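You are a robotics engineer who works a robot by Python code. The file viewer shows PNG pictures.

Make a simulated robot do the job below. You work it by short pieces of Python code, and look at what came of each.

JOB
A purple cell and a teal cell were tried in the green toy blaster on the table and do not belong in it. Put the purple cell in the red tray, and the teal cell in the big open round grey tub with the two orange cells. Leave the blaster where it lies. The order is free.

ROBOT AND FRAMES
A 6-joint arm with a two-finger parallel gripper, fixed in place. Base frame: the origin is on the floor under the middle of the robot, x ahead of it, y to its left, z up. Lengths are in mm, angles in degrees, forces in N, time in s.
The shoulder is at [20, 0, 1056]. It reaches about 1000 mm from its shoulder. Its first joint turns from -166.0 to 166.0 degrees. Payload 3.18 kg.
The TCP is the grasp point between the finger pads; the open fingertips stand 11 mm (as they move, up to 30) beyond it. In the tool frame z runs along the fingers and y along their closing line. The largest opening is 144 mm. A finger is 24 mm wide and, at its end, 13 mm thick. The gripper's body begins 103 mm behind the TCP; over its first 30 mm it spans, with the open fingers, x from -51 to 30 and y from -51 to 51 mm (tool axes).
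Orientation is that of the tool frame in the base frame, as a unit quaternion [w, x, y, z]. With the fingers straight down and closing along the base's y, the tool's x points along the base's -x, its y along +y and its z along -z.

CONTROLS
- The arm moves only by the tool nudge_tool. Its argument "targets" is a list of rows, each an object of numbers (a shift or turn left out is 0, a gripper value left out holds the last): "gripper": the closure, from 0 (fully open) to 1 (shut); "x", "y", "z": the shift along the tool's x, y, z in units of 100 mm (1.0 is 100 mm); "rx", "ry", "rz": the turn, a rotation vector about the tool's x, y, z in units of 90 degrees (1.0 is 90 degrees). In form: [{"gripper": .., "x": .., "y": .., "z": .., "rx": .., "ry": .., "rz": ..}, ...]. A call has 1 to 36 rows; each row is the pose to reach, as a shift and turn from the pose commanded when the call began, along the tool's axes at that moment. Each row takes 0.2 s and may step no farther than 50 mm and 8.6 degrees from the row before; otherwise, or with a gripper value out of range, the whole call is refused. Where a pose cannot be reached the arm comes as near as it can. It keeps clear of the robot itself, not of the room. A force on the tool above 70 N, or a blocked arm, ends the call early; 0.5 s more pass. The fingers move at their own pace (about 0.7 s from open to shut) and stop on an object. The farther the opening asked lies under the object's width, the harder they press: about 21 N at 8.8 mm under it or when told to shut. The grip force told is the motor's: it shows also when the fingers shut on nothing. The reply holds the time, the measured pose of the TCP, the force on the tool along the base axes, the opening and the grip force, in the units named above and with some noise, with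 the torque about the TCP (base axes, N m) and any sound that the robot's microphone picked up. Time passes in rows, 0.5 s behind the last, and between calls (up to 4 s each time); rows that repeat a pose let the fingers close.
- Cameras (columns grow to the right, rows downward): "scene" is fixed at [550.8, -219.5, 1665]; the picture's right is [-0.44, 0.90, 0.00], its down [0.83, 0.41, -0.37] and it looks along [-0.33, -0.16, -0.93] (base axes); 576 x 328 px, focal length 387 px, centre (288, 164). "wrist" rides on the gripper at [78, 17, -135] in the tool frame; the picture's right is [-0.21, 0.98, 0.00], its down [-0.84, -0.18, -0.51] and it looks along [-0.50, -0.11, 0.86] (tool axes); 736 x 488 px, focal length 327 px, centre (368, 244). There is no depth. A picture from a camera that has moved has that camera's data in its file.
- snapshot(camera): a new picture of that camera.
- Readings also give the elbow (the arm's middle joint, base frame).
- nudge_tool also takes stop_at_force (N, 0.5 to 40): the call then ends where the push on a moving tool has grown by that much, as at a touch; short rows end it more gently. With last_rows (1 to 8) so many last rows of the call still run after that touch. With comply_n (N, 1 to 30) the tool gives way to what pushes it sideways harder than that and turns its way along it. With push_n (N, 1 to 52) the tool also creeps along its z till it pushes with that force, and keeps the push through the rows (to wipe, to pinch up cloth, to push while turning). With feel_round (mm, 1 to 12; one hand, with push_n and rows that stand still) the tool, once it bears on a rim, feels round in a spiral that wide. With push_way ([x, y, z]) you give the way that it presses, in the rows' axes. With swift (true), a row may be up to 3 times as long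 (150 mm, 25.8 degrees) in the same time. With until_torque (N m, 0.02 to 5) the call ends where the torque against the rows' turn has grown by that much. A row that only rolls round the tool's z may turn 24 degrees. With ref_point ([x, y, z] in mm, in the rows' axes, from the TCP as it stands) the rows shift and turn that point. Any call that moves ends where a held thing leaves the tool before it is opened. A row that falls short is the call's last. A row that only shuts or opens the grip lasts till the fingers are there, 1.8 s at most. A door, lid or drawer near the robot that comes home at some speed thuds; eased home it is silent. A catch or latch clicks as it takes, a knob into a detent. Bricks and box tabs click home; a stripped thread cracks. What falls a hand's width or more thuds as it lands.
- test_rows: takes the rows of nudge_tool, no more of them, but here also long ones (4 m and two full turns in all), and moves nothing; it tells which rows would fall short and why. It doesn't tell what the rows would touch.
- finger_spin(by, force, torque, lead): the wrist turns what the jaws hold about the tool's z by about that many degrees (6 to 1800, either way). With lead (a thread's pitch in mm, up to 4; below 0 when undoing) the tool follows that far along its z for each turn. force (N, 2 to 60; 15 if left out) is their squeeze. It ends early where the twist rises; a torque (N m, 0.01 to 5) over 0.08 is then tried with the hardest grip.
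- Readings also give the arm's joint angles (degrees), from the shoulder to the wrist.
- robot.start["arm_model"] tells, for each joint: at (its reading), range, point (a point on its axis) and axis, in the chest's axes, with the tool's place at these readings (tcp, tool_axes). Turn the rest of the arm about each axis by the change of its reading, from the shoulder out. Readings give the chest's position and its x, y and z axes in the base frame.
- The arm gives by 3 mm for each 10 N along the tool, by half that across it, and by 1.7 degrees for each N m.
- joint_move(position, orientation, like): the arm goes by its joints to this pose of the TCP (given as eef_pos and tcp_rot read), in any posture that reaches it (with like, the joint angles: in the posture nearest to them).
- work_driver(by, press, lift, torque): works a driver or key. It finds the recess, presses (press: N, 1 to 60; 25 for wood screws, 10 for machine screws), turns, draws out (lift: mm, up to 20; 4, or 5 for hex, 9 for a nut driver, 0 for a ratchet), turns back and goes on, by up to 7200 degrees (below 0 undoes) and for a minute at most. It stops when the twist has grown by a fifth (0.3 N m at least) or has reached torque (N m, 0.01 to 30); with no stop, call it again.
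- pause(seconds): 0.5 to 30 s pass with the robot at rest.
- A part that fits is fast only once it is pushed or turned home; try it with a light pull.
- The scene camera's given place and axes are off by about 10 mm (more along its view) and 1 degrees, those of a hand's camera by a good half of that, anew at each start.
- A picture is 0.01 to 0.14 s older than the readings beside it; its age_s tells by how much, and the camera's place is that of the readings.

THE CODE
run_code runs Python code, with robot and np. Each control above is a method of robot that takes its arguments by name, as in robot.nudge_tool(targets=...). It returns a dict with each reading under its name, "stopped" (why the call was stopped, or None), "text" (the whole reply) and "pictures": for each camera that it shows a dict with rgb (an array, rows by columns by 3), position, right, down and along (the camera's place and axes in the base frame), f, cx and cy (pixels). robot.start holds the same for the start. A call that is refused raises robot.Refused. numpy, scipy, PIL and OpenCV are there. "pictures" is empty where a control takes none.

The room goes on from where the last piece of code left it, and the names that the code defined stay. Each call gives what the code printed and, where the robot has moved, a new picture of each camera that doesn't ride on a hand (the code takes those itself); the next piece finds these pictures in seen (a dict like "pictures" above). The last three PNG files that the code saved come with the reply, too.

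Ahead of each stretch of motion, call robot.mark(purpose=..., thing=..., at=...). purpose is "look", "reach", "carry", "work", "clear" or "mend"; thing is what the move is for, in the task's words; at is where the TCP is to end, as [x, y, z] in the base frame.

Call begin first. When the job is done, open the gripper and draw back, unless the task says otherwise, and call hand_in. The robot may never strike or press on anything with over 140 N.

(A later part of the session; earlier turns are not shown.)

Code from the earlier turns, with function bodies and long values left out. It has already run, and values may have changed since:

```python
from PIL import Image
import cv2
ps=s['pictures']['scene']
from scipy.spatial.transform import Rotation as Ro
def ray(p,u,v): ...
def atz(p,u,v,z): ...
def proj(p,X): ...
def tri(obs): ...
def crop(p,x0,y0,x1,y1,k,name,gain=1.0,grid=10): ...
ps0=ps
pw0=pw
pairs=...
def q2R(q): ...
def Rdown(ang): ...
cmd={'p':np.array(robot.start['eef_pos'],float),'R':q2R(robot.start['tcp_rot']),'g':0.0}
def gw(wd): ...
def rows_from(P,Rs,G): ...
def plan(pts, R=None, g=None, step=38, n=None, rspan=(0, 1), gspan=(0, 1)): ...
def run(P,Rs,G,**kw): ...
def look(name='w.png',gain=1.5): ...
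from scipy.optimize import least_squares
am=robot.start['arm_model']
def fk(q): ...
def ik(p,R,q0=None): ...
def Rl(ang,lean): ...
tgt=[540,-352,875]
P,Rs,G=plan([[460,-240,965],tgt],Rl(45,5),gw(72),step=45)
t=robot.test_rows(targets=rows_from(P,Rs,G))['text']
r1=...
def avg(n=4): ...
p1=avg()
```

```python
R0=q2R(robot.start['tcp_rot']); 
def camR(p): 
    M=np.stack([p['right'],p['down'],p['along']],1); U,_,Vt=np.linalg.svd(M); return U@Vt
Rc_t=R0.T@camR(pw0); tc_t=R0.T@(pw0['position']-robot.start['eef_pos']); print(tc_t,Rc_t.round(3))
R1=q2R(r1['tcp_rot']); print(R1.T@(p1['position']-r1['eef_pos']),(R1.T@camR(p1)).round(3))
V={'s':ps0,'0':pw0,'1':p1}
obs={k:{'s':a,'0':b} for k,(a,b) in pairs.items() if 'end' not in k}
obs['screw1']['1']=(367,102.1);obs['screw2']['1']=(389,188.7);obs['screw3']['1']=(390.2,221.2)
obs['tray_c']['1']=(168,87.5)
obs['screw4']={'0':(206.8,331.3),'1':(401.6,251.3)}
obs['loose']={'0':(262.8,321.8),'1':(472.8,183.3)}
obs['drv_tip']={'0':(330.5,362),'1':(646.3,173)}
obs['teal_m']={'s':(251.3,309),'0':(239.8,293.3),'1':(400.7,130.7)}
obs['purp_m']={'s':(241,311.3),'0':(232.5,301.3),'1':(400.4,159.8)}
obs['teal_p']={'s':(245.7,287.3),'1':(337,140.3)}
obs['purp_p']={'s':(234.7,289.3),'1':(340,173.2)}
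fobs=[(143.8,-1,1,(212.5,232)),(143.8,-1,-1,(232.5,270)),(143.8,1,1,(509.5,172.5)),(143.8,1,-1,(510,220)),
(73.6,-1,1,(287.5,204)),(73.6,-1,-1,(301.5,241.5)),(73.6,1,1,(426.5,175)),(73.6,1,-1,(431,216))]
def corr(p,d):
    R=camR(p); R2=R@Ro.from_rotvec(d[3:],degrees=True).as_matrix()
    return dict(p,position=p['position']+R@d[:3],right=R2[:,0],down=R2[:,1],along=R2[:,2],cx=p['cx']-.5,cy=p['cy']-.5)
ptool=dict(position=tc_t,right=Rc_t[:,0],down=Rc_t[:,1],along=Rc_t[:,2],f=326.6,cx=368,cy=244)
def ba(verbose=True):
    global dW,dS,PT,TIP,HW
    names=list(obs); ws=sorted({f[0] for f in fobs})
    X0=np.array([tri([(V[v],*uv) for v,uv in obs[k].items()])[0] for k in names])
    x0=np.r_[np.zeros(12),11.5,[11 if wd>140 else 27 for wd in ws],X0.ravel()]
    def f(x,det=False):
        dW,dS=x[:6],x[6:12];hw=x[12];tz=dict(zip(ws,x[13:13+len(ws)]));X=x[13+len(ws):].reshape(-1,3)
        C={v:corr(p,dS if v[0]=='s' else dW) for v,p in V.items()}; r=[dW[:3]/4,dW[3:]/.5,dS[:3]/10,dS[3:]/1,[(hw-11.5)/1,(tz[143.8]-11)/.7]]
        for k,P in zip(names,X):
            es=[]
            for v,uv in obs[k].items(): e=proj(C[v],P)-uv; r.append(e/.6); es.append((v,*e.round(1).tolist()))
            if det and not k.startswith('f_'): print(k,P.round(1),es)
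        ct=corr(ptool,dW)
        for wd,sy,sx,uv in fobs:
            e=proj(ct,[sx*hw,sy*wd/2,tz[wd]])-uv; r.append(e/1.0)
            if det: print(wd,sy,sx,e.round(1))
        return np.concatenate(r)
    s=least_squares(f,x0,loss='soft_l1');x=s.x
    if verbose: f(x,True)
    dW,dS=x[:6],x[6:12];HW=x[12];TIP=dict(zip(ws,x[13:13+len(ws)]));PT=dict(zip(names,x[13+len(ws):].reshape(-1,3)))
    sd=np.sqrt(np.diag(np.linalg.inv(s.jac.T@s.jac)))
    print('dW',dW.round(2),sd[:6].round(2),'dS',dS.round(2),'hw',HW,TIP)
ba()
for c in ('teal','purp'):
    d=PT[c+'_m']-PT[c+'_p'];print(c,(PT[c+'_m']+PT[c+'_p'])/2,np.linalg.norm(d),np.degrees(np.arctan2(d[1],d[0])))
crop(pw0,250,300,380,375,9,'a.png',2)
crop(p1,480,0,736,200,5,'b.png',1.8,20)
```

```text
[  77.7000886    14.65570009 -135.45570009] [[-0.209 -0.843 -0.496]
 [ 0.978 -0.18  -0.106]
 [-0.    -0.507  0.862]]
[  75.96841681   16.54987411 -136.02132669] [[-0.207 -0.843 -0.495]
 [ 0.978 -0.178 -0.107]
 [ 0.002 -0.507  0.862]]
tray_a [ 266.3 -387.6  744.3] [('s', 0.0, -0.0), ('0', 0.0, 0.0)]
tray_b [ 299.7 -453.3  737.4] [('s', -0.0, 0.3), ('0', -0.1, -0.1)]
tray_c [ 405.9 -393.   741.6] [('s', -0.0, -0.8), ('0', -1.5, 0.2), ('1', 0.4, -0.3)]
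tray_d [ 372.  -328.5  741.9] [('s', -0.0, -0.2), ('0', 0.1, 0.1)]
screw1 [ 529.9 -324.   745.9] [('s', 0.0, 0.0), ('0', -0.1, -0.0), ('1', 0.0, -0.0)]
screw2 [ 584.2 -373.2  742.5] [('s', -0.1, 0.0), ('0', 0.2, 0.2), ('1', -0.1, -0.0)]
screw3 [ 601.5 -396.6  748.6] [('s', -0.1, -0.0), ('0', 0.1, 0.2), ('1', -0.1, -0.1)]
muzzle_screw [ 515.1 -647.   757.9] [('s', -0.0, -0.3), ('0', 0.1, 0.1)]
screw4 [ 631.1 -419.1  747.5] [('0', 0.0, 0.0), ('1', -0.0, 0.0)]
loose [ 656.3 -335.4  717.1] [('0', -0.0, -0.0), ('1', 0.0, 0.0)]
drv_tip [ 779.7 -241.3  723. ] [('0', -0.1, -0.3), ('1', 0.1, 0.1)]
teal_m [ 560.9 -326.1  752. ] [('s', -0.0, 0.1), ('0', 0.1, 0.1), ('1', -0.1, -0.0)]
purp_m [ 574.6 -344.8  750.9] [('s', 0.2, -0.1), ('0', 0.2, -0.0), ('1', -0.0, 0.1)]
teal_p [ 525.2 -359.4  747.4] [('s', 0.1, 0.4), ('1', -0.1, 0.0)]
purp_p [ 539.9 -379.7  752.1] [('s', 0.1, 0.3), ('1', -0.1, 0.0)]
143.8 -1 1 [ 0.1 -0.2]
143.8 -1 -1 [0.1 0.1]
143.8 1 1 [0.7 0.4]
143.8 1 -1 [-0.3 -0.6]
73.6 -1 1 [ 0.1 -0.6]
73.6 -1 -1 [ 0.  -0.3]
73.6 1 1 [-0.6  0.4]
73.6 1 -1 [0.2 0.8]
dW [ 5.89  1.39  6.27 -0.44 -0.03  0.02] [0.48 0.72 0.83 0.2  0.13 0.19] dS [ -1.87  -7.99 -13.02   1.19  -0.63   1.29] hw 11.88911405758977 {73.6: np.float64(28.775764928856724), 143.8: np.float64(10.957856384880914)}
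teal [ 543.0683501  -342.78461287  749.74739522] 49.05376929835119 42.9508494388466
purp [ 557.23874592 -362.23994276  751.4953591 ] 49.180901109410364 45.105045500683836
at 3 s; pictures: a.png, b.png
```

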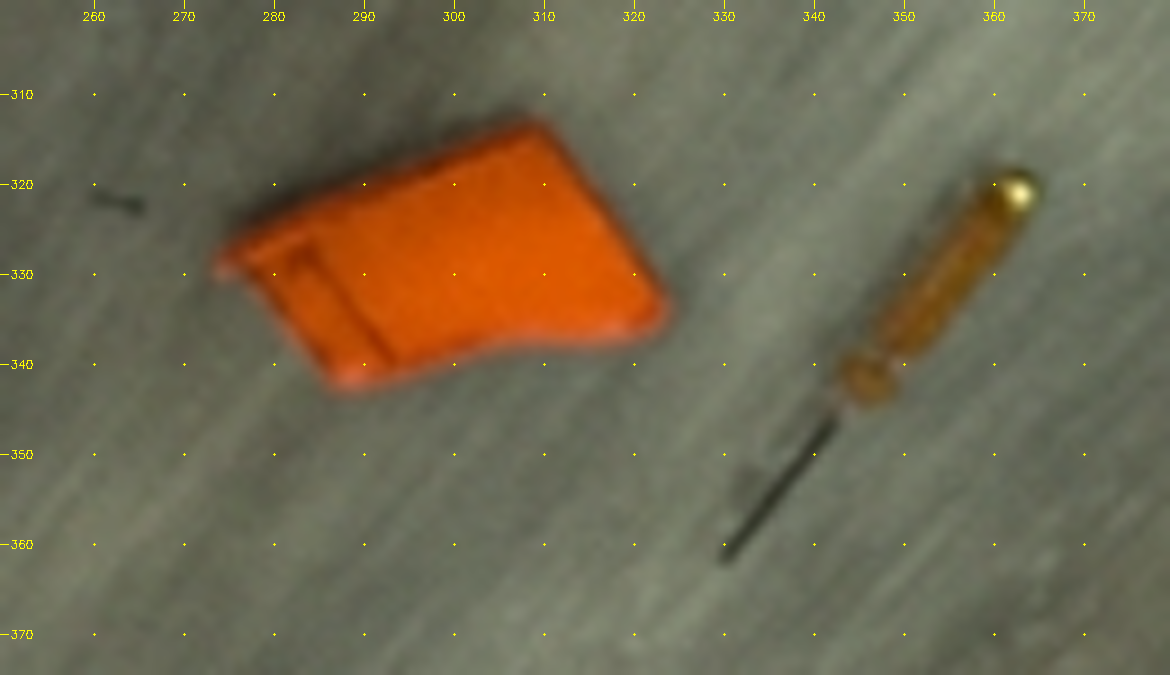

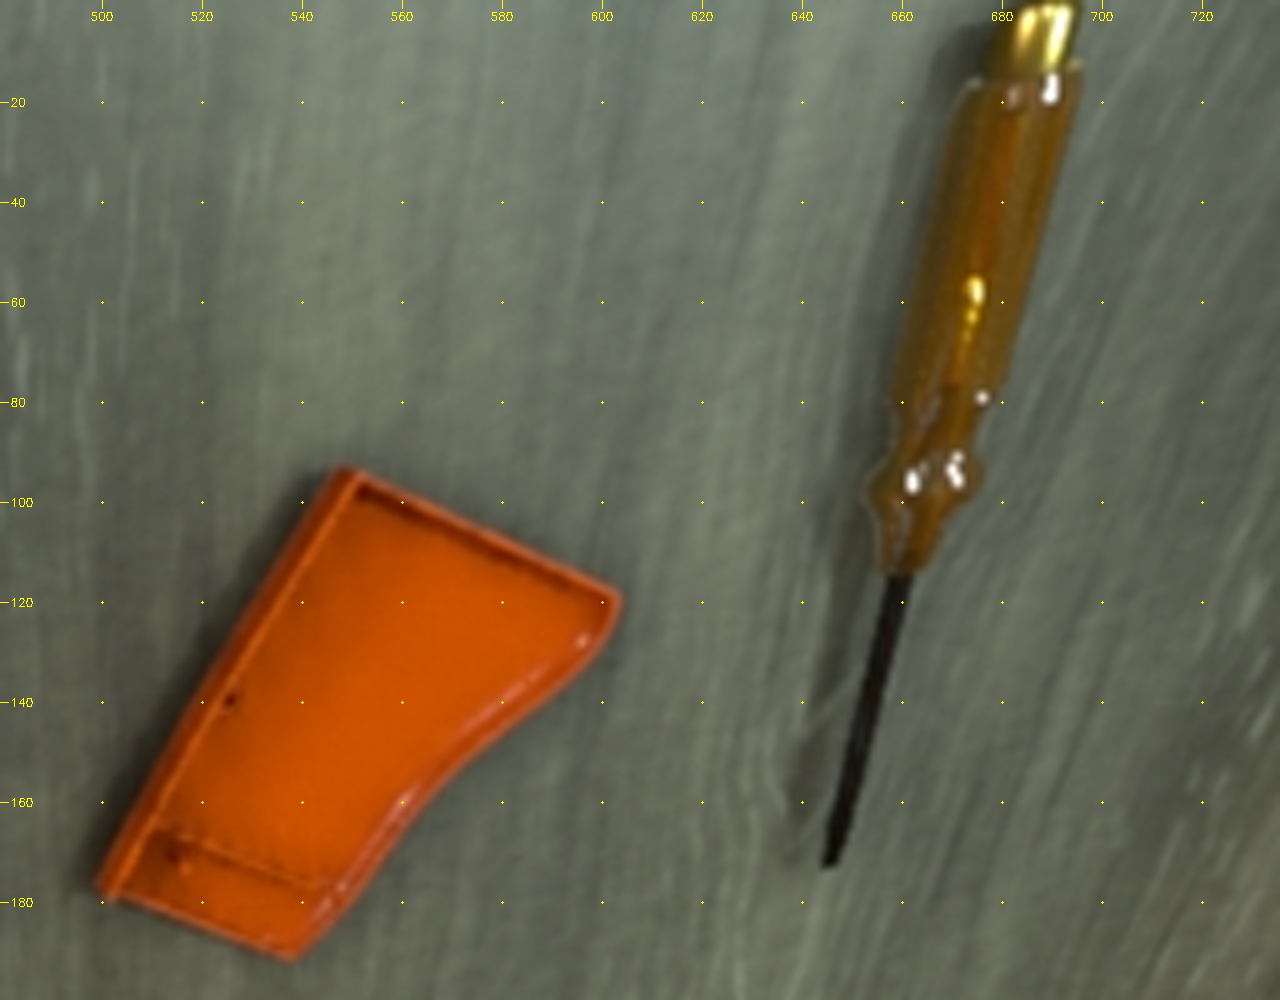

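```python
def tcp_for(tip,R,tz=29.5): return np.array(tip,float)-R[:,2]*tz
Rg=Rl(45,2)
tgt=tcp_for([557.2,-362.2,774],Rg)
P,Rs,G=plan([[552,-359,845],tgt],Rg,gw(66),step=25)
t=robot.test_rows(targets=rows_from(P,Rs,G))['text'];print(t,tgt,[ik(p,R)[5].round(1) for p,R in zip(P,Rs)])
if 'would fall short' not in t:
    robot.mark(purpose='reach',thing='purple cell',at=tgt.tolist())
    r2=run(P,Rs,G); p2=avg(); print({k:v for k,v in p2.items() if k!='rgb'})
    crop(p2,250,80,490,280,6,'a.png',1.7)
    crop(p2,0,0,736,488,2,'w.png',1.5,0)
```

```text
every row is in reach [ 556.47200871 -361.47200871  803.4820294 ] [np.float64(49.9), np.float64(50.2), np.float64(50.3), np.float64(50.4), np.float64(50.4)]
time: 4.6
eef_pos: [556.2, -360.9, 803.1]
tcp_rot: [0.016, 0.383, 0.923, -0.006]
ft_force: [-0.1, -0.2, 0.0]
torque: [0.02, -0.01, -0.02]
width: 65.7
grip_force: 0.0
joint angles: [33.8, 55.9, 0.0, 71.9, -0.4, 50.3, 11.5]
elbow: [310.9, -191.2, 1245.5]
joints allow a turn about the tool's z of: [160.0, -180.0]
chest position: [0.6, -1.4, 1056.8]
chest axes: [[1.0, 0.0, 0.0], [0.0, 1.0, 0.0], [0.0, 0.0, 1.0]]
stopped: None | cmd [ 556.5 -361.5  803.5]
{'position': array([ 509.4, -292.4,  936.8]), 'right': array([0.8405, 0.5417, 0.0095]), 'down': array([ 0.4533, -0.7127,  0.5354]), 'along': array([ 0.2968, -0.4457, -0.8446]), 'f': 326.6, 'cx': 368.0, 'cy': 244.0, 'age_s': 0.049}
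at 5 s; pictures: scene, a.png, w.png
```

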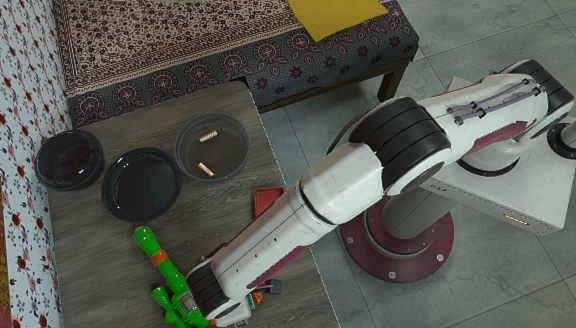

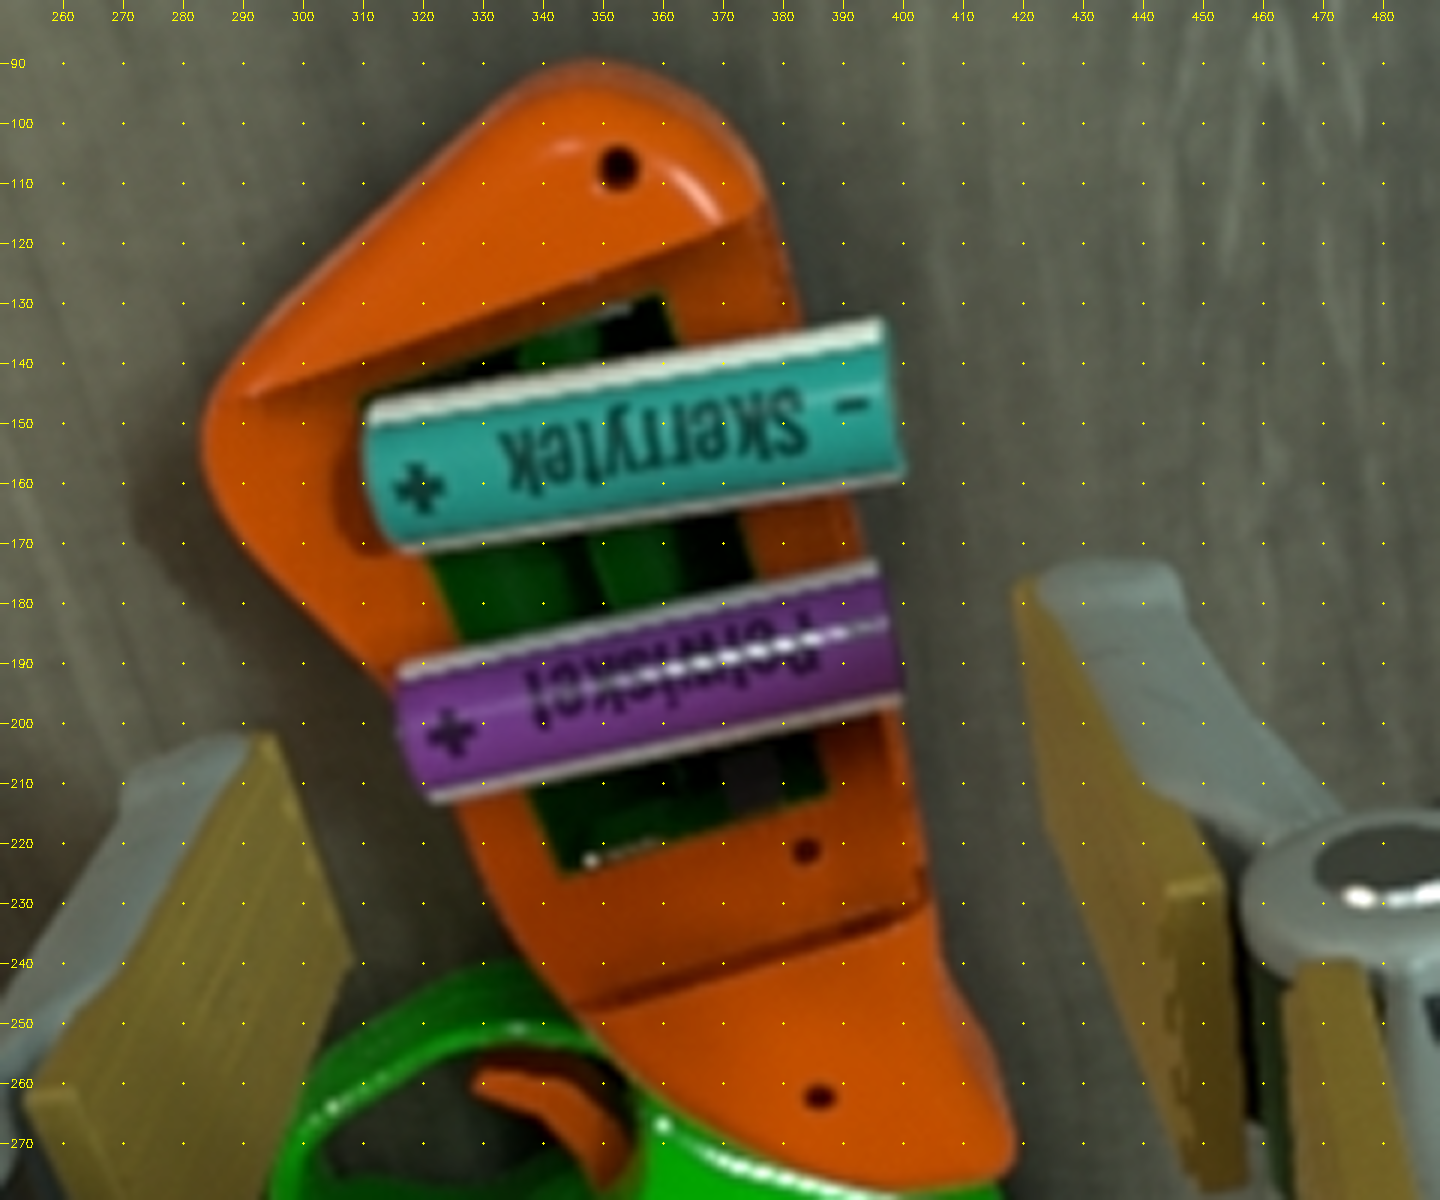

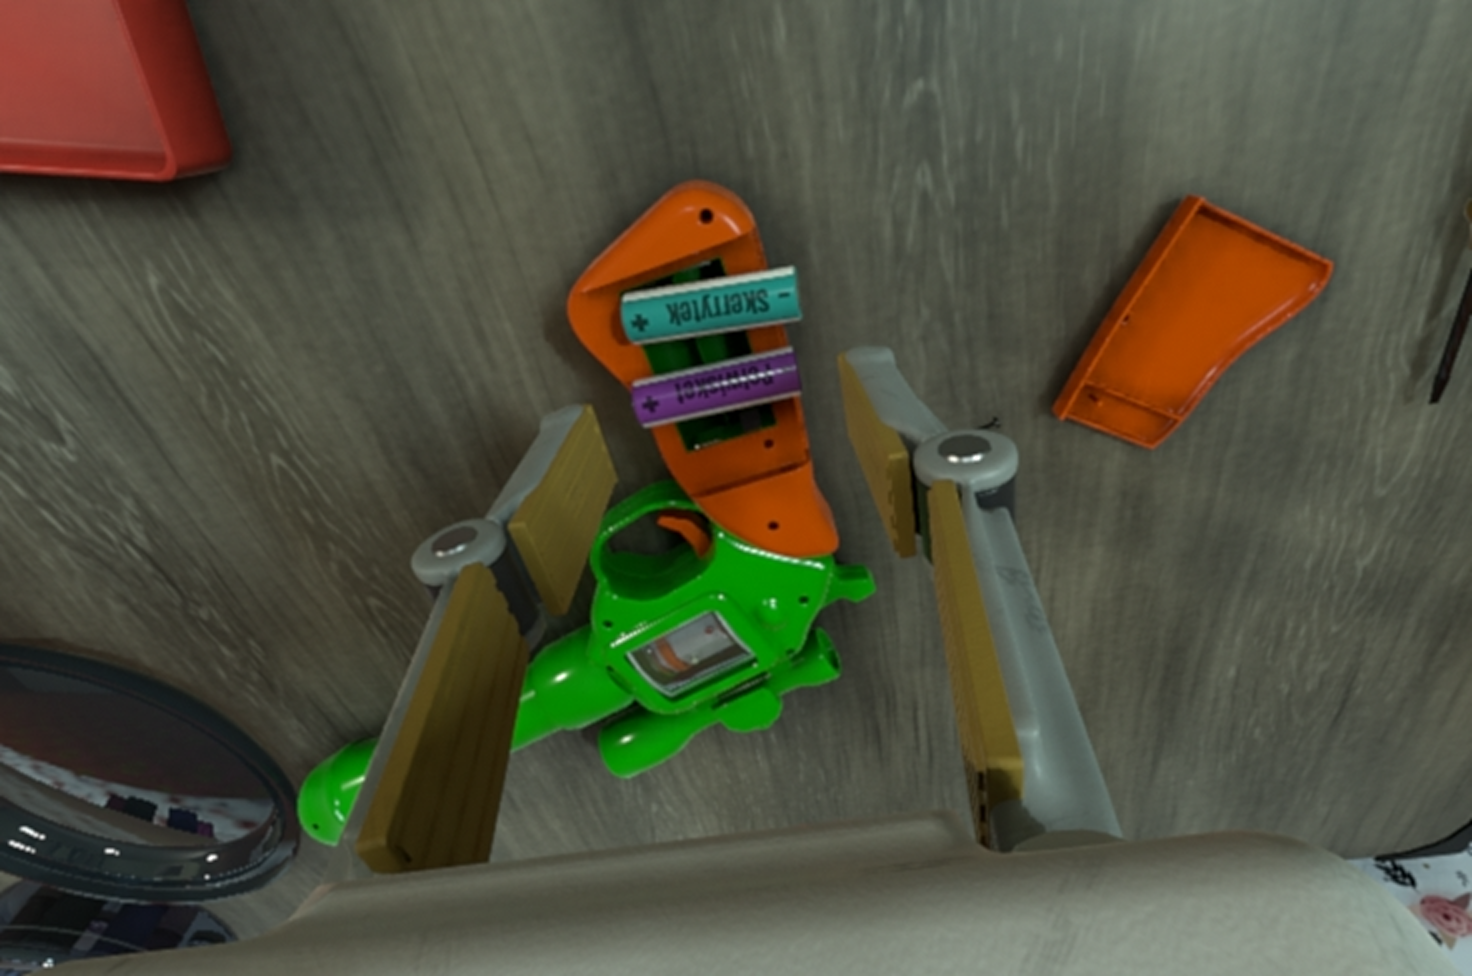

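```python
V['2']=p2
for k,uv in {'screw1':(352.6,107.3),'screw2':(383.8,221.2),'screw3':(386.1,262.3),'screw4':(401.3,299.3),'muzzle_screw':(157.7,412.7),'teal_m':(398.7,145.2),'teal_p':(312.5,159.3),'purp_m':(398.1,185),'purp_p':(318.3,202),'tray_c':(84,88.3)}.items(): obs[k]['2']=uv
obs['drv_tip']={'0':(329.8,362),'1':(645.5,173),'2':(716.7,200.7)}
obs['plus_t']={'1':(342,142.1),'2':(319.4,160.8),'s':(246.1,289.4)}
obs['plus_p']={'1':(345.5,173.3),'2':(324.7,201.7)}
obs['minus_t']={'1':(395.5,131.7),'2':(391.5,146.9)}
obs['screw5']={'1':(325.3,261.7),'2':(303.7,311.3),'s':(194.5,287)}
obs['cov_a']={'0':(309.3,313.8),'1':(550.7,95),'2':(598.5,99.5)}
fobs+=[(65.7,-1,1,(295,202)),(65.7,-1,-1,(308.5,239.5)),(65.7,1,1,(418.3,176.3)),(65.7,1,-1,(423.5,217))]
def ba(verbose=True):
    global dW,dS,PT,TIP,HW,CAM
    names=list(obs); ws=sorted({f[0] for f in fobs}); wv=[v for v in V if v[0]!='s']
    X0=np.array([tri([(V[v],*uv) for v,uv in obs[k].items()])[0] for k in names])
    n0=13+len(ws); n1=n0+6*len(wv)
    x0=np.r_[np.zeros(12),11.5,[11 if wd>140 else 28 for wd in ws],np.zeros(6*len(wv)),X0.ravel()]
    def cams(x):
        dv=dict(zip(wv,x[n0:n1].reshape(-1,6)))
        return {v:corr(p,x[6:12] if v[0]=='s' else x[:6]+dv[v]) for v,p in V.items()}
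    def f(x,det=False):
        dW,dS=x[:6],x[6:12];hw=x[12];tz=dict(zip(ws,x[13:n0]));X=x[n1:].reshape(-1,3)
        C=cams(x); r=[dW[:3]/4,dW[3:]/.5,dS[:3]/10,dS[3:]/1,[(hw-11.9)/.5,(tz[143.8]-11)/.5],(x[n0:n1].reshape(-1,6)/np.array([.6,.6,.6,.12,.12,.12])).ravel()]
        for k,P in zip(names,X):
            es=[]
            for v,uv in obs[k].items(): e=proj(C[v],P)-uv; r.append(e/.5); es.append((v,*e.round(1).tolist()))
            if det and not k.startswith('f_'): print(k,P.round(1),es)
        ct=corr(ptool,dW)
        for wd,sy,sx,uv in fobs:
            e=proj(ct,[sx*hw,sy*wd/2,tz[wd]])-uv; r.append(e/0.8)
        return np.concatenate(r)
    s=least_squares(f,x0,loss='soft_l1');x=s.x
    if verbose: f(x,True)
    dW,dS=x[:6],x[6:12];HW=x[12];TIP=dict(zip(ws,x[13:n0].round(1)));PT=dict(zip(names,x[n1:].reshape(-1,3)));CAM=cams(x)
    sd=np.sqrt(np.diag(np.linalg.inv(s.jac.T@s.jac)))
    print('dW',dW.round(2),sd[:6].round(2),'dS',dS.round(2),'hw',HW,TIP); print(x[n0:n1].reshape(-1,6).round(2)); print(dict(zip(names,sd[n1:].reshape(-1,3).round(1).tolist())))
ptool['position']=np.array([78,16.6,-135.])
ba()
for c in ('teal','purp'):
    d=PT[c+'_m']-PT[c+'_p'];print(c,(PT[c+'_m']+PT[c+'_p'])/2,np.linalg.norm(d),np.degrees(np.arctan2(d[1],d[0])))
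R2=q2R(r2['tcp_rot']); print(R2.T@(p2['position']-r2['eef_pos']))
```

```text
tray_a [ 266.3 -387.9  748.2] [('s', 0.0, -0.0), ('0', 0.0, 0.0)]
tray_b [ 299.3 -453.2  741.5] [('s', -0.0, 0.3), ('0', -0.1, -0.1)]
tray_c [ 405.5 -393.6  743.7] [('s', -0.1, -0.5), ('0', -0.7, -0.0), ('1', 0.8, 0.0), ('2', -0.1, -0.2)]
tray_d [ 371.4 -329.4  745.6] [('s', -0.0, -0.2), ('0', 0.1, 0.1)]
screw1 [ 528.4 -325.1  749.4] [('s', -0.1, 0.1), ('0', 0.0, 0.0), ('1', 0.0, -0.0), ('2', -0.1, 0.0)]
screw2 [ 581.6 -373.8  746.6] [('s', -0.0, -0.1), ('0', 0.1, 0.1), ('1', -0.3, 0.1), ('2', 0.2, -0.1)]
screw3 [ 598.8 -397.   752.4] [('s', 0.0, -0.1), ('0', 0.2, 0.0), ('1', -0.1, 0.0), ('2', 0.1, 0.0)]
muzzle_screw [ 513.  -645.8  762. ] [('s', -0.1, -0.3), ('0', 0.2, 0.1), ('2', -0.0, 0.0)]
screw4 [ 627.  -418.3  753. ] [('0', -0.1, 0.0), ('1', -0.1, 0.0), ('2', 0.1, -0.1)]
loose [ 653.4 -336.8  721. ] [('0', -0.1, -0.1), ('1', 0.1, 0.0)]
drv_tip [ 775.  -244.6  727.1] [('0', -0.2, -0.4), ('1', 0.2, 0.2), ('2', -0.0, -0.0)]
teal_m [ 558.9 -327.1  755.9] [('s', 0.0, 0.1), ('0', 0.1, 0.1), ('1', -0.1, -0.3), ('2', -0.0, 0.2)]
purp_m [ 572.3 -346.   754.6] [('s', 0.1, -0.2), ('0', 0.0, -0.0), ('1', -0.3, 0.3), ('2', 0.3, -0.2)]
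teal_p [ 523.3 -359.4  753.9] [('s', 0.2, 0.4), ('1', -0.3, 0.4), ('2', 0.1, -0.2)]
purp_p [ 538.2 -380.2  755.4] [('s', 0.1, 0.4), ('1', -0.1, 0.1), ('2', -0.0, -0.1)]
plus_t [ 526.8 -357.   757.5] [('1', 0.1, -0.1), ('2', -0.1, 0.1), ('s', -0.1, 0.0)]
plus_p [ 540.6 -375.5  761. ] [('1', -0.1, -0.3), ('2', 0.1, 0.2)]
minus_t [ 554.7 -328.6  762.2] [('1', 0.0, -0.1), ('2', -0.0, 0.0)]
screw5 [ 571.9 -467.5  753. ] [('1', -0.1, -0.1), ('2', 0.1, 0.1), ('s', 0.0, -0.0)]
cov_a [ 650.2 -247.3  725. ] [('0', 0.0, 0.5), ('1', 0.3, -0.1), ('2', -0.3, -0.0)]
dW [ 4.33  2.26  6.31 -0.42 -0.13  0.1 ] [0.7  0.7  0.62 0.22 0.21 0.14] dS [-0.93 -6.13 -9.54  1.37 -0.71  1.4 ] hw 11.8526479555223 {65.7: np.float64(29.5), 73.6: np.float64(28.8), 143.8: np.float64(11.0)}
[[-0.11  0.18 -0.04 -0.02 -0.04 -0.06]
 [-0.39  0.05 -0.03 -0.02  0.05  0.09]
 [ 0.37 -0.3   0.07  0.03 -0.04 -0.03]]
{'tray_a': [1.0, 2.3, 3.1], 'tray_b': [1.1, 2.3, 2.9], 'tray_c': [1.0, 0.9, 1.5], 'tray_d': [1.0, 1.6, 2.8], 'screw1': [0.8, 0.8, 2.0], 'screw2': [1.1, 1.2, 2.4], 'screw3': [1.2, 1.3, 2.4], 'muzzle_screw': [1.2, 2.3, 2.0], 'screw4': [2.2, 2.4, 3.6], 'loose': [2.0, 1.2, 3.2], 'drv_tip': [2.4, 1.1, 2.4], 'teal_m': [0.9, 0.8, 2.2], 'purp_m': [1.0, 1.0, 2.3], 'teal_p': [0.8, 1.8, 4.9], 'purp_p': [0.9, 1.7, 3.6], 'plus_t': [0.8, 1.6, 4.5], 'plus_p': [1.3, 2.9, 6.4], 'minus_t': [5.0, 4.3, 21.1], 'screw5': [1.1, 1.9, 2.4], 'cov_a': [1.4, 0.9, 2.1]}
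teal [ 541.09909182 -343.26447298  754.92684871] 48.084169983921 42.323219456725056
purp [ 555.24733111 -363.12110878  755.0356472 ] 48.37216373232551 45.03005365125716
[  76.93292549   15.40113524 -136.39028561]
at 5 s; pictures: none, as the robot has not moved
```

```python
def ortho(p,z,x0=250,x1=850,y0=-700,y1=-150,res=1.0):
    xs=np.arange(x0,x1,res);ys=np.arange(y0,y1,res);X,Y=np.meshgrid(xs,ys)
    Q=np.stack([X,Y,np.full_like(X,z)],-1)-p['position'];a=Q@p['along']
    u=p['cx']+p['f']*(Q@p['right'])/a;v=p['cy']+p['f']*(Q@p['down'])/a
    return cv2.remap(p['rgb'].astype(np.float32),u.astype(np.float32),v.astype(np.float32),cv2.INTER_CUBIC)
O={v:ortho(CAM[v],720.) for v in V}
Image.fromarray(np.clip(np.vstack([np.hstack([O['s'],O['0']]),np.hstack([O['1'],O['2']])])*2,0,255).astype(np.uint8)).save('a.png')
def tmask(o):
    m=o.mean(-1); sat=(o.max(-1)-o.min(-1))/(m+1)
    return (m>35)&(sat<.3)
def hp(o,s=1.0):
    g=o.mean(-1);return cv2.GaussianBlur(g,(0,0),s)-cv2.GaussianBlur(g,(0,0),5)
def matches(a,b,s,h=16,sr=7,thr=.8):
    A,B=hp(O[a],s),hp(O[b],s);ma,mb=tmask(O[a]),tmask(O[b]);out={}
    for y in range(30,520,24):
        for x in range(30,570,24):
            if not(ma[y-h-6:y+h+7,x-h-6:x+h+7].all() and mb[y-h-sr:y+h+sr+1,x-h-sr:x+h+sr+1].all()):continue
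            r=cv2.matchTemplate(B[y-h-sr:y+h+sr+1,x-h-sr:x+h+sr+1],A[y-h:y+h+1,x-h:x+h+1],cv2.TM_CCOEFF_NORMED)
            j,i=np.unravel_index(r.argmax(),r.shape)
            if r[j,i]<thr or min(i,j)<1 or max(i,j)>2*sr-1: continue
            g=np.array([r[j,i+1]-r[j,i-1],r[j+1,i]-r[j-1,i]])/2
            xy=(r[j+1,i+1]+r[j-1,i-1]-r[j+1,i-1]-r[j-1,i+1])/4
            H=np.array([[r[j,i+1]+r[j,i-1]-2*r[j,i],xy],[xy,r[j+1,i]+r[j-1,i]-2*r[j,i]]])
            if np.linalg.eigvalsh(H).max()>-.015: continue
            d=np.array([i-sr,j-sr])-np.linalg.solve(H,g); out[(x,y)]=d
    return out
M={b:matches('1',b,s,thr=t) for b,s,t in [('2',.8,.8),('0',1.2,.7),('s',1.5,.7)]}
for b in M: print(b,len(M[b]),[(k,v.round(1).tolist()) for k,v in list(M[b].items())[::3]])
```

```text
2 46 [((390, 54), [-0.3, -1.1]), ((438, 126), [-0.0, -1.0]), ((462, 150), [0.0, -0.9]), ((486, 174), [0.2, -0.9]), ((150, 198), [-0.2, 0.1]), ((150, 222), [-0.1, 0.1]), ((150, 246), [-0.1, 0.2]), ((198, 270), [-0.2, 0.1]), ((222, 294), [-0.1, 0.0]), ((558, 318), [0.7, -0.7]), ((558, 342), [0.8, -0.7]), ((558, 366), [0.9, -0.7]), ((510, 390), [0.4, -0.2]), ((318, 414), [0.1, -0.0]), ((510, 414), [0.6, -0.3]), ((366, 438), [0.2, -0.1])]
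0 48 [((558, 126), [1.1, -1.0]), ((534, 150), [1.1, -1.4]), ((198, 174), [-0.8, -0.7]), ((510, 174), [0.8, -0.7]), ((126, 198), [-1.4, -0.9]), ((198, 198), [-0.7, -0.7]), ((174, 222), [-0.9, -0.7]), ((198, 246), [-0.9, -0.5]), ((198, 294), [-0.8, -0.6]), ((558, 342), [1.2, -0.3]), ((558, 366), [1.8, -0.8]), ((534, 390), [1.8, -0.8]), ((318, 414), [0.4, -0.1]), ((510, 414), [1.7, -0.6]), ((342, 438), [0.7, -0.1]), ((366, 462), [0.9, 0.1])]
s 40 [((366, 30), [-0.7, 0.8]), ((438, 30), [-1.1, 1.7]), ((390, 54), [-0.7, 0.9]), ((462, 54), [-1.3, 1.8]), ((414, 78), [-0.8, 1.1]), ((126, 174), [-1.9, -1.5]), ((126, 198), [-2.0, -1.4]), ((198, 198), [-1.3, -0.7]), ((150, 222), [-1.8, -0.8]), ((150, 246), [-1.8, -0.8]), ((198, 270), [-1.5, -0.3]), ((222, 294), [-1.2, -0.1]), ((198, 342), [-1.7, -0.0]), ((294, 414), [-1.1, 0.7])]
at 5 s; pictures: a.png
```

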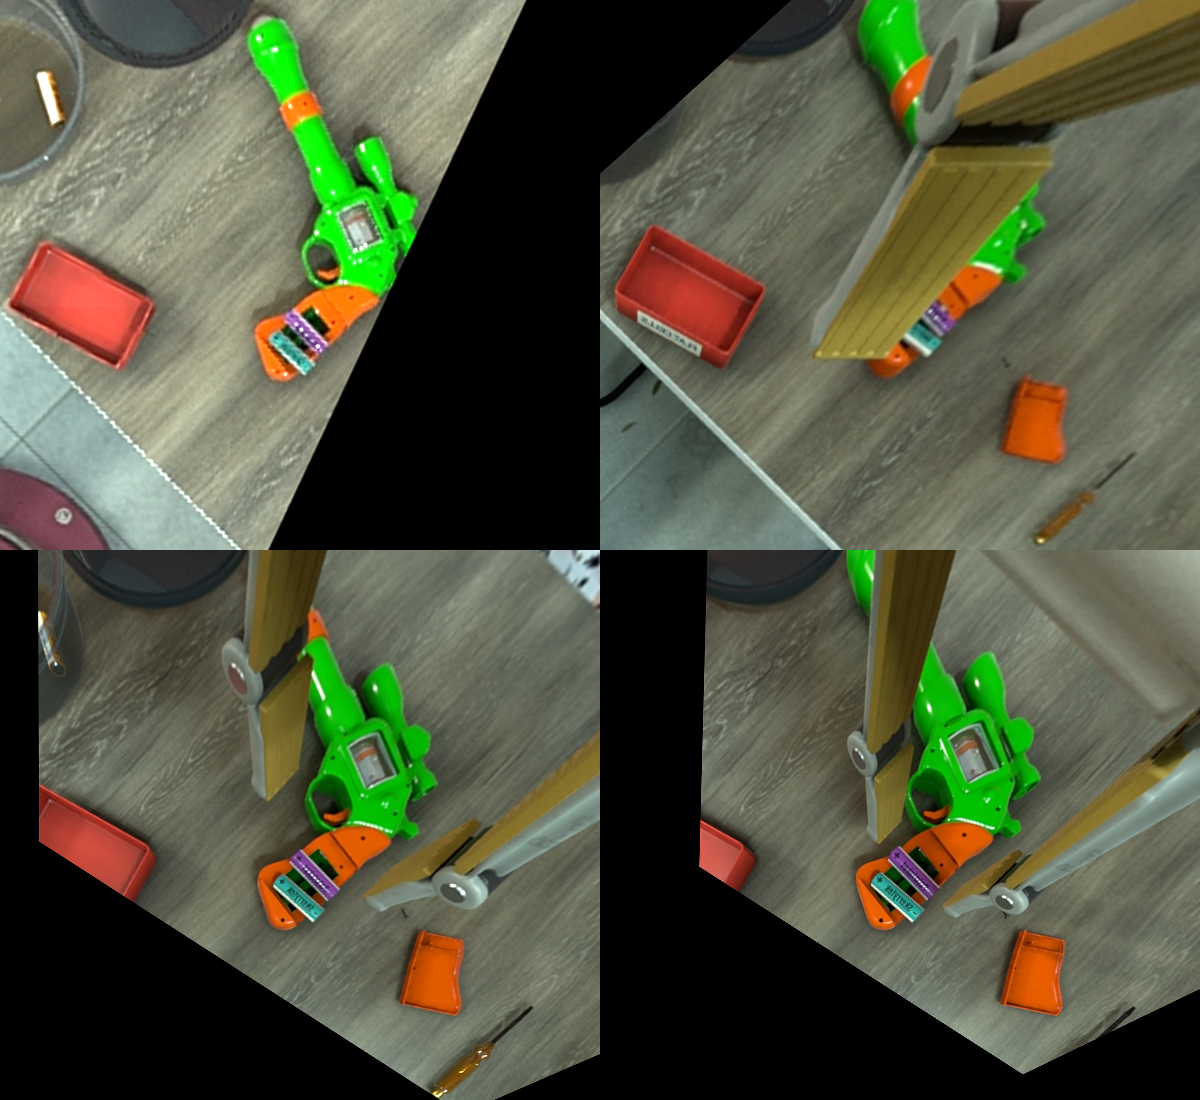

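```python
PL=[]
def addpl(a,b,Mb,x0=250,y0=-700):
    ua=np.array([proj(CAM[a],[x0+x,y0+y,720]) for (x,y) in Mb]); ub=np.array([proj(CAM[b],[x0+x+d[0],y0+y+d[1],720]) for (x,y),d in Mb.items()])
    PL.append((a,b,ua,ub))
for b in M: addpl('1',b,M[b])
def atzv(p,uv,z):
    d=p['along']+np.outer((uv[:,0]-p['cx'])/p['f'],p['right'])+np.outer((uv[:,1]-p['cy'])/p['f'],p['down'])
    return p['position']+d*((z-p['position'][2])/d[:,2])[:,None]
def ba(verbose=True):
    global dW,dS,PT,TIP,HW,CAM,ZT
    names=list(obs); ws=sorted({f[0] for f in fobs}); wv=[v for v in V if v[0]!='s']
    X0=np.array([tri([(V[v],*uv) for v,uv in obs[k].items()])[0] for k in names])
    n0=14+len(ws); n1=n0+6*len(wv)
    x0=np.r_[np.zeros(12),11.5,720,[11 if wd>140 else 28 for wd in ws],np.zeros(6*len(wv)),X0.ravel()]
    def cams(x):
        dv=dict(zip(wv,x[n0:n1].reshape(-1,6)))
        return {v:corr(p,x[6:12] if v[0]=='s' else x[:6]+dv[v]) for v,p in V.items()}
    def f(x,det=False):
        dW,dS=x[:6],x[6:12];hw=x[12];tz=dict(zip(ws,x[14:n0]));X=x[n1:].reshape(-1,3)
        C=cams(x); r=[dW[:3]/4,dW[3:]/.5,dS[:3]/10,dS[3:]/1,[(hw-11.9)/.5,(tz[143.8]-11)/.5],(x[n0:n1].reshape(-1,6)/np.array([.6,.6,.6,.12,.12,.12])).ravel()]
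        for k,P in zip(names,X):
            es=[]
            for v,uv in obs[k].items(): e=proj(C[v],P)-uv; r.append(e/.4); es.append((v,*e.round(1).tolist()))
            if det: print(k,P.round(1),es)
        for a,b,ua,ub in PL:
            e=(atzv(C[a],ua,x[13])-atzv(C[b],ub,x[13]))[:,:2]; r.append(e.ravel()/.4)
            if det: print(a,b,np.median(np.abs(e)))
        ct=corr(ptool,dW)
        for wd,sy,sx,uv in fobs:
            e=proj(ct,[sx*hw,sy*wd/2,tz[wd]])-uv; r.append(e/0.8)
        return np.concatenate(r)
    s=least_squares(f,x0); s=least_squares(f,s.x,loss='soft_l1');x=s.x
    if verbose: f(x,True)
    dW,dS=x[:6],x[6:12];HW=x[12];ZT=x[13];TIP=dict(zip(ws,x[14:n0].round(1)));PT=dict(zip(names,x[n1:].reshape(-1,3)));CAM=cams(x)
    sd=np.sqrt(np.diag(np.linalg.inv(s.jac.T@s.jac)))
    print('dW',dW.round(2),sd[:6].round(2),'dS',dS.round(2),'hw',HW,TIP,'table',ZT,sd[13]); print(x[n0:n1].reshape(-1,6).round(2))
ba()
for c in ('teal','purp'):
    d=PT[c+'_m']-PT[c+'_p'];print(c,(PT[c+'_m']+PT[c+'_p'])/2,np.linalg.norm(d),np.degrees(np.arctan2(d[1],d[0])))
```

```text
tray_a [ 265.5 -388.9  747.4] [('s', 0.0, -0.4), ('0', 0.1, 0.1)]
tray_b [ 298.7 -454.3  740.6] [('s', -0.0, 0.0), ('0', -0.0, -0.0)]
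tray_c [ 404.5 -394.6  743.3] [('s', 0.0, -0.9), ('0', -1.3, -0.0), ('1', 1.2, 0.2), ('2', -0.1, -0.3)]
tray_d [ 370.9 -330.4  743.8] [('s', -0.1, -0.4), ('0', 0.1, 0.1)]
screw1 [ 528.  -325.6  747.3] [('s', 0.2, -0.0), ('0', -0.1, -0.0), ('1', 0.1, -0.1), ('2', -0.0, 0.1)]
screw2 [ 582.2 -375.1  743.4] [('s', 0.0, -0.0), ('0', 0.1, 0.1), ('1', -0.2, 0.0), ('2', 0.1, -0.0)]
screw3 [ 599.6 -398.4  749.3] [('s', -0.0, -0.0), ('0', 0.1, 0.0), ('1', -0.0, -0.0), ('2', -0.0, 0.0)]
muzzle_screw [ 513.4 -647.3  760.7] [('s', -0.0, -0.2), ('0', 0.0, 0.3), ('2', -0.0, -0.1)]
screw4 [ 628.6 -420.5  748.9] [('0', -0.1, 0.0), ('1', 0.1, 0.1), ('2', -0.0, -0.1)]
loose [ 654.1 -337.3  717.9] [('0', 0.0, 0.0), ('1', -0.0, -0.0)]
drv_tip [ 774.9 -244.1  725.1] [('0', 0.0, 0.1), ('1', 0.0, -0.2), ('2', -0.0, 0.1)]
teal_m [ 559.  -327.7  753.4] [('s', 0.2, 0.1), ('0', 0.2, 0.1), ('1', -0.0, -0.3), ('2', -0.1, 0.3)]
purp_m [ 572.7 -346.9  751.8] [('s', 0.2, -0.2), ('0', 0.1, -0.1), ('1', -0.2, 0.3), ('2', 0.2, -0.1)]
teal_p [ 523.1 -360.7  750.9] [('s', 0.3, 0.2), ('1', -0.3, 0.3), ('2', 0.1, -0.2)]
purp_p [ 538.2 -381.7  752.5] [('s', 0.1, 0.3), ('1', -0.0, 0.1), ('2', -0.0, -0.1)]
plus_t [ 526.6 -358.3  754.3] [('1', 0.1, -0.1), ('2', -0.0, 0.1), ('s', -0.1, -0.1)]
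plus_p [ 540.7 -377.   757.9] [('1', -0.1, -0.3), ('2', 0.1, 0.2)]
minus_t [ 554.8 -329.2  759.5] [('1', 0.1, -0.1), ('2', -0.1, 0.1)]
screw5 [ 572.3 -469.3  750.7] [('1', 0.0, -0.1), ('2', 0.0, 0.1), ('s', -0.1, -0.1)]
cov_a [ 649.7 -247.1  723.8] [('0', 0.0, 0.9), ('1', 0.2, -0.3), ('2', -0.2, 0.1)]
1 2 0.047913353145105475
1 0 0.08100792058436923
1 s 0.07887266606365984
dW [ 4.75  3.05  6.5  -0.14 -0.25 -0.03] [0.34 0.44 0.61 0.1  0.1  0.11] dS [  1.01 -10.35  -9.29   1.11  -0.85   1.48] hw 11.839770876326813 {65.7: np.float64(29.7), 73.6: np.float64(28.9), 143.8: np.float64(11.0)} table 718.3913676064582 1.080621692849424
[[ 0.18  0.1   0.28 -0.03 -0.   -0.04]
 [-0.55  0.5  -0.39 -0.04  0.03  0.05]
 [ 0.16 -0.36  0.23  0.04 -0.05 -0.14]]
teal [ 541.03576411 -344.20660276  752.11581631] 48.838500068811356 42.62013185916615
purp [ 555.42844376 -364.28266065  752.14610762] 49.06491103895494 45.25341217506822
at 5 s; pictures: none, as the robot has not moved
```

```python
tgt=tcp_for([555.1,-364.5,747.6],Rg,30.5)
robot.mark(purpose='reach',thing='purple cell',at=tgt.tolist())
r=run(*plan([[tgt[0],tgt[1],793],tgt],Rg,gw(62),n=4),stop_at_force=8)
if r['stopped'] is None:
    r3=run([cmd['p']],[cmd['R']],[gw(42)])
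p3=avg(); crop(p3,250,100,490,300,5,'a.png',1.7)
```

```text
time: 6.2
eef_pos: [554.9, -363.8, 777.2]
tcp_rot: [0.016, 0.382, 0.924, -0.006]
ft_force: [-0.6, -0.4, -0.7]
torque: [0.01, 0.03, -0.01]
width: 62.4
grip_force: 0.1
joint angles: [34.1, 58.3, 0.0, 71.8, -0.4, 48.0, 11.3]
elbow: [313.3, -197.9, 1229.5]
joints allow a turn about the tool's z of: [160.0, -180.0]
chest position: [0.6, -1.4, 1056.8]
chest axes: [[1.0, 0.0, 0.0], [0.0, 1.0, 0.0], [0.0, 0.0, 1.0]]
stopped: None | cmd [ 554.3 -363.7  778.1]
time: 6.9
eef_pos: [554.9, -363.9, 777.1]
tcp_rot: [0.016, 0.382, 0.924, -0.006]
ft_force: [0.1, -0.6, 0.4]
mean force: [-0.12, 0.11, 0.03]
torque: [0.01, 0.01, -0.03]
width: 50.4
grip_force: 17.1
joint angles: [34.1, 58.3, 0.0, 71.8, -0.4, 48.0, 11.3]
elbow: [313.3, -197.9, 1229.5]
joints allow a turn about the tool's z of: [160.0, -180.0]
chest position: [0.6, -1.4, 1056.8]
chest axes: [[1.0, 0.0, 0.0], [0.0, 1.0, 0.0], [0.0, 0.0, 1.0]]
stopped: None | cmd [ 554.3 -363.7  778.1]
at 7 s; pictures: scene, a.png
```

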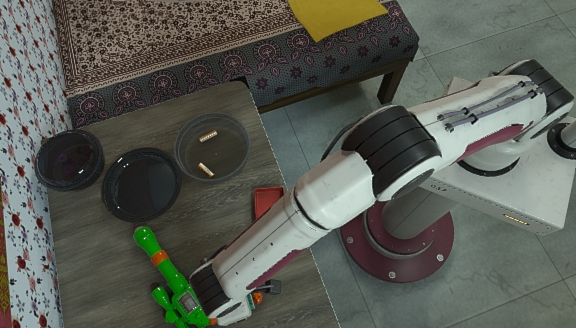

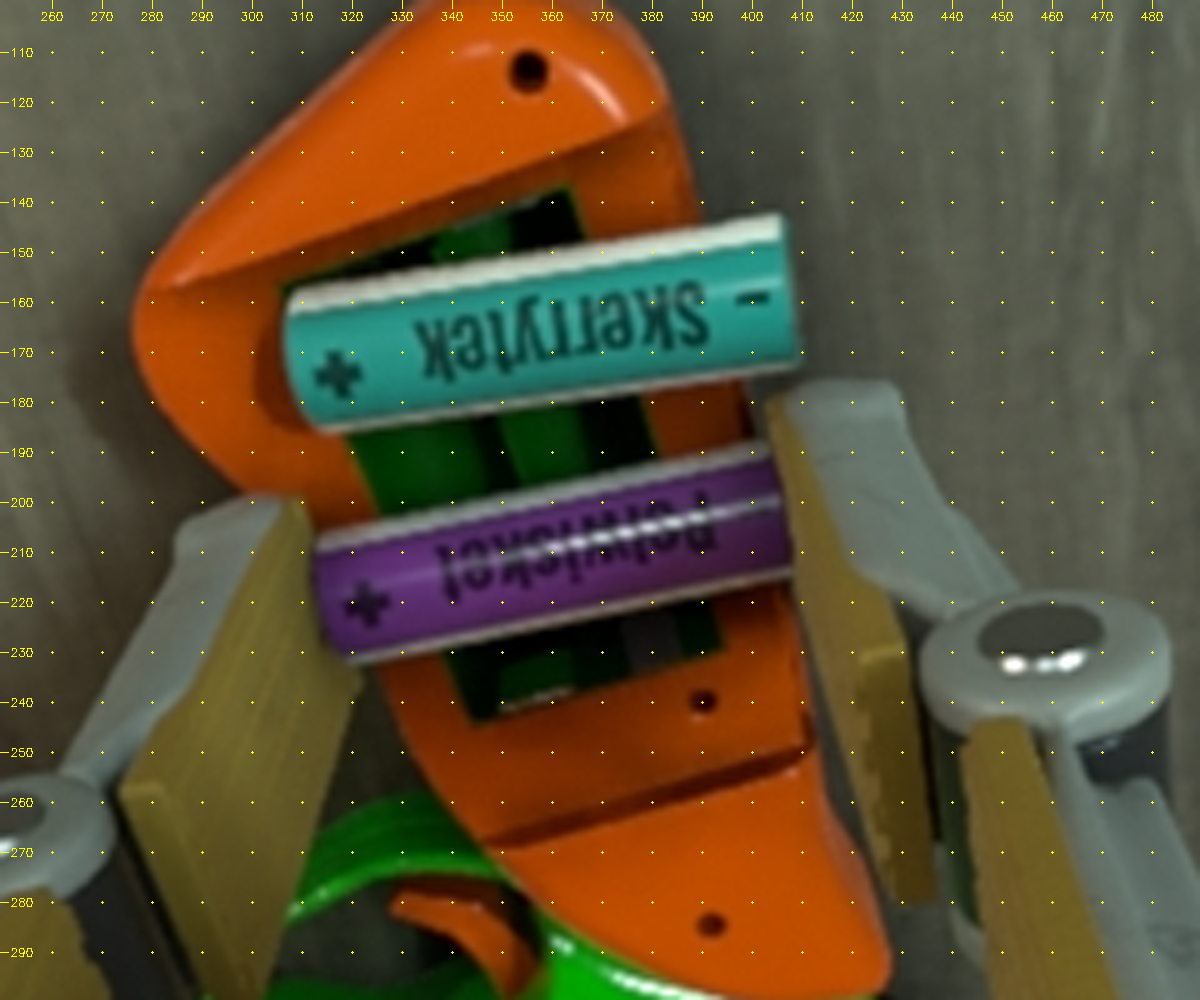

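```python
V['3']=p3
for k,uv in {'screw1':(355.2,113.7),'screw2':(390.2,239.8),'screw3':(392,284.4),'teal_m':(407.8,157),'teal_p':(309,172.5),'plus_t':(317.2,174.3),'minus_t':(400,159.3)}.items(): obs[k]['3']=uv
fobs+=[(50.4,-1,1,(310.3,199.3)),(50.4,-1,-1,(322.2,236.3)),(50.4,1,1,(402.7,179.3))]
O['3']=ortho(corr(p3,dW),720.);O['2']=ortho(CAM['2'],720.);CAM['3']=corr(p3,dW)
m=matches('2','3',.8);print(len(m));addpl('2','3',m)
ba()
ct=corr(ptool,dW)
im=cv2.resize(np.clip(p3['rgb'][170:260,290:430]*2.2,0,255).astype(np.uint8),None,fx=10,fy=10,interpolation=cv2.INTER_CUBIC)
Image.fromarray(im).save('b.png')
R3=q2R(r3['tcp_rot'])
def totool(X,v): return ct['position']+camR(ct)@(camR(CAM[v]).T@(X-CAM[v]['position']))
print(totool(PT['purp_p'],'3'),totool(PT['purp_m'],'3'),proj(CAM['3'],PT['purp_p']),proj(CAM['3'],PT['purp_m']),proj(CAM['3'],PT['plus_p']))
tr=np.array([atz(CAM['0'],*obs['tray_'+k]['0'],743.5) for k in 'abcd']);tr2=np.array([atz(CAM['s'],*obs['tray_'+k]['s'],743.5) for k in 'abcd'])
print(tr,tr2,tr.mean(0),tr2.mean(0))
```

```text
34
tray_a [ 265.7 -388.9  747.3] [('s', 0.0, -0.4), ('0', 0.1, 0.1)]
tray_b [ 298.9 -454.2  740.6] [('s', -0.0, 0.0), ('0', -0.0, -0.0)]
tray_c [ 404.7 -394.5  743.2] [('s', 0.0, -0.9), ('0', -1.3, -0.0), ('1', 1.2, 0.2), ('2', -0.1, -0.3)]
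tray_d [ 371.1 -330.3  743.7] [('s', -0.1, -0.4), ('0', 0.1, 0.1)]
screw1 [ 528.3 -325.5  747.3] [('s', 0.2, -0.0), ('0', -0.1, -0.0), ('1', 0.1, -0.0), ('2', -0.0, 0.2), ('3', 0.0, -0.1)]
screw2 [ 582.5 -374.8  743.6] [('s', 0.0, 0.0), ('0', 0.1, 0.2), ('1', -0.1, 0.1), ('2', 0.3, 0.1), ('3', -0.3, -0.1)]
screw3 [ 599.9 -398.3  749.3] [('s', -0.0, -0.0), ('0', 0.1, 0.1), ('1', 0.0, -0.0), ('2', 0.0, 0.0), ('3', -0.1, 0.0)]
muzzle_screw [ 513.7 -647.3  760.7] [('s', -0.0, -0.2), ('0', 0.0, 0.3), ('2', -0.0, -0.1)]
screw4 [ 628.9 -420.4  748.8] [('0', -0.1, 0.0), ('1', 0.1, 0.1), ('2', -0.0, -0.1)]
loose [ 654.4 -337.2  717.8] [('0', 0.0, 0.0), ('1', -0.0, -0.0)]
drv_tip [ 775.2 -243.9  725.1] [('0', 0.0, 0.1), ('1', 0.0, -0.2), ('2', -0.0, 0.1)]
teal_m [ 559.2 -327.6  753.3] [('s', 0.2, 0.0), ('0', 0.2, 0.0), ('1', -0.1, -0.4), ('2', -0.2, 0.2), ('3', 0.1, 0.1)]
purp_m [ 572.9 -346.7  751.7] [('s', 0.2, -0.2), ('0', 0.1, -0.1), ('1', -0.2, 0.3), ('2', 0.2, -0.1)]
teal_p [ 523.2 -360.1  752.4] [('s', 0.4, 0.2), ('1', -0.2, 0.4), ('2', -0.1, -0.1), ('3', 0.1, -0.1)]
purp_p [ 538.4 -381.6  752.4] [('s', 0.1, 0.3), ('1', -0.0, 0.1), ('2', -0.0, -0.1)]
plus_t [ 526.9 -358.4  753.6] [('1', 0.1, -0.2), ('2', 0.1, 0.0), ('s', -0.1, -0.1), ('3', -0.1, 0.1)]
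plus_p [ 541.  -376.9  757.8] [('1', -0.1, -0.3), ('2', 0.1, 0.2)]
minus_t [ 555.1 -329.2  758.9] [('1', 0.1, -0.1), ('2', -0.1, 0.1), ('3', 0.0, -0.0)]
screw5 [ 572.5 -469.1  750.6] [('1', 0.0, -0.1), ('2', 0.0, 0.1), ('s', -0.1, -0.1)]
cov_a [ 650.  -246.9  723.8] [('0', 0.0, 0.9), ('1', 0.2, -0.3), ('2', -0.2, 0.1)]
1 2 0.04573611120832766
1 0 0.08176421395984335
1 s 0.07905773492723256
2 3 0.03231468051328079
dW [ 4.72  3.04  6.43 -0.13 -0.25 -0.05] [0.32 0.42 0.61 0.09 0.09 0.11] dS [  1.01 -10.38  -9.48   1.1   -0.85   1.46] hw 11.815473625886389 {50.4: np.float64(30.2), 65.7: np.float64(29.7), 73.6: np.float64(29.0), 143.8: np.float64(11.0)} table 718.3202433405759 0.9606418652295726
[[ 0.28  0.14  0.3  -0.04  0.01 -0.04]
 [-0.31  0.52 -0.33 -0.04  0.04  0.06]
 [ 0.41 -0.35  0.31  0.03 -0.03 -0.13]
 [-0.55  0.01 -0.08  0.02 -0.04 -0.04]]
[  1.0722628  -23.90390756  25.48653363] [ 1.36587292 25.16634276 26.2075313 ] [315.99798598 219.70504236] [406.83406209 200.9176848 ] [323.32748462 220.30575156]
[[ 265.49360169 -391.98961932  743.5       ]
 [ 298.77181144 -451.43766313  743.5       ]
 [ 405.0491051  -392.50298616  743.5       ]
 [ 371.04776214 -330.56462564  743.5       ]] [[ 265.52709637 -389.13118744  743.5       ]
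 [ 299.55878825 -453.55399635  743.5       ]
 [ 406.79300074 -393.4302921   743.5       ]
 [ 371.93218885 -329.75986951  743.5       ]] [ 335.09057009 -391.62372356  743.5       ] [ 335.95276855 -391.46883635  743.5       ]
at 7 s; pictures: b.png
```

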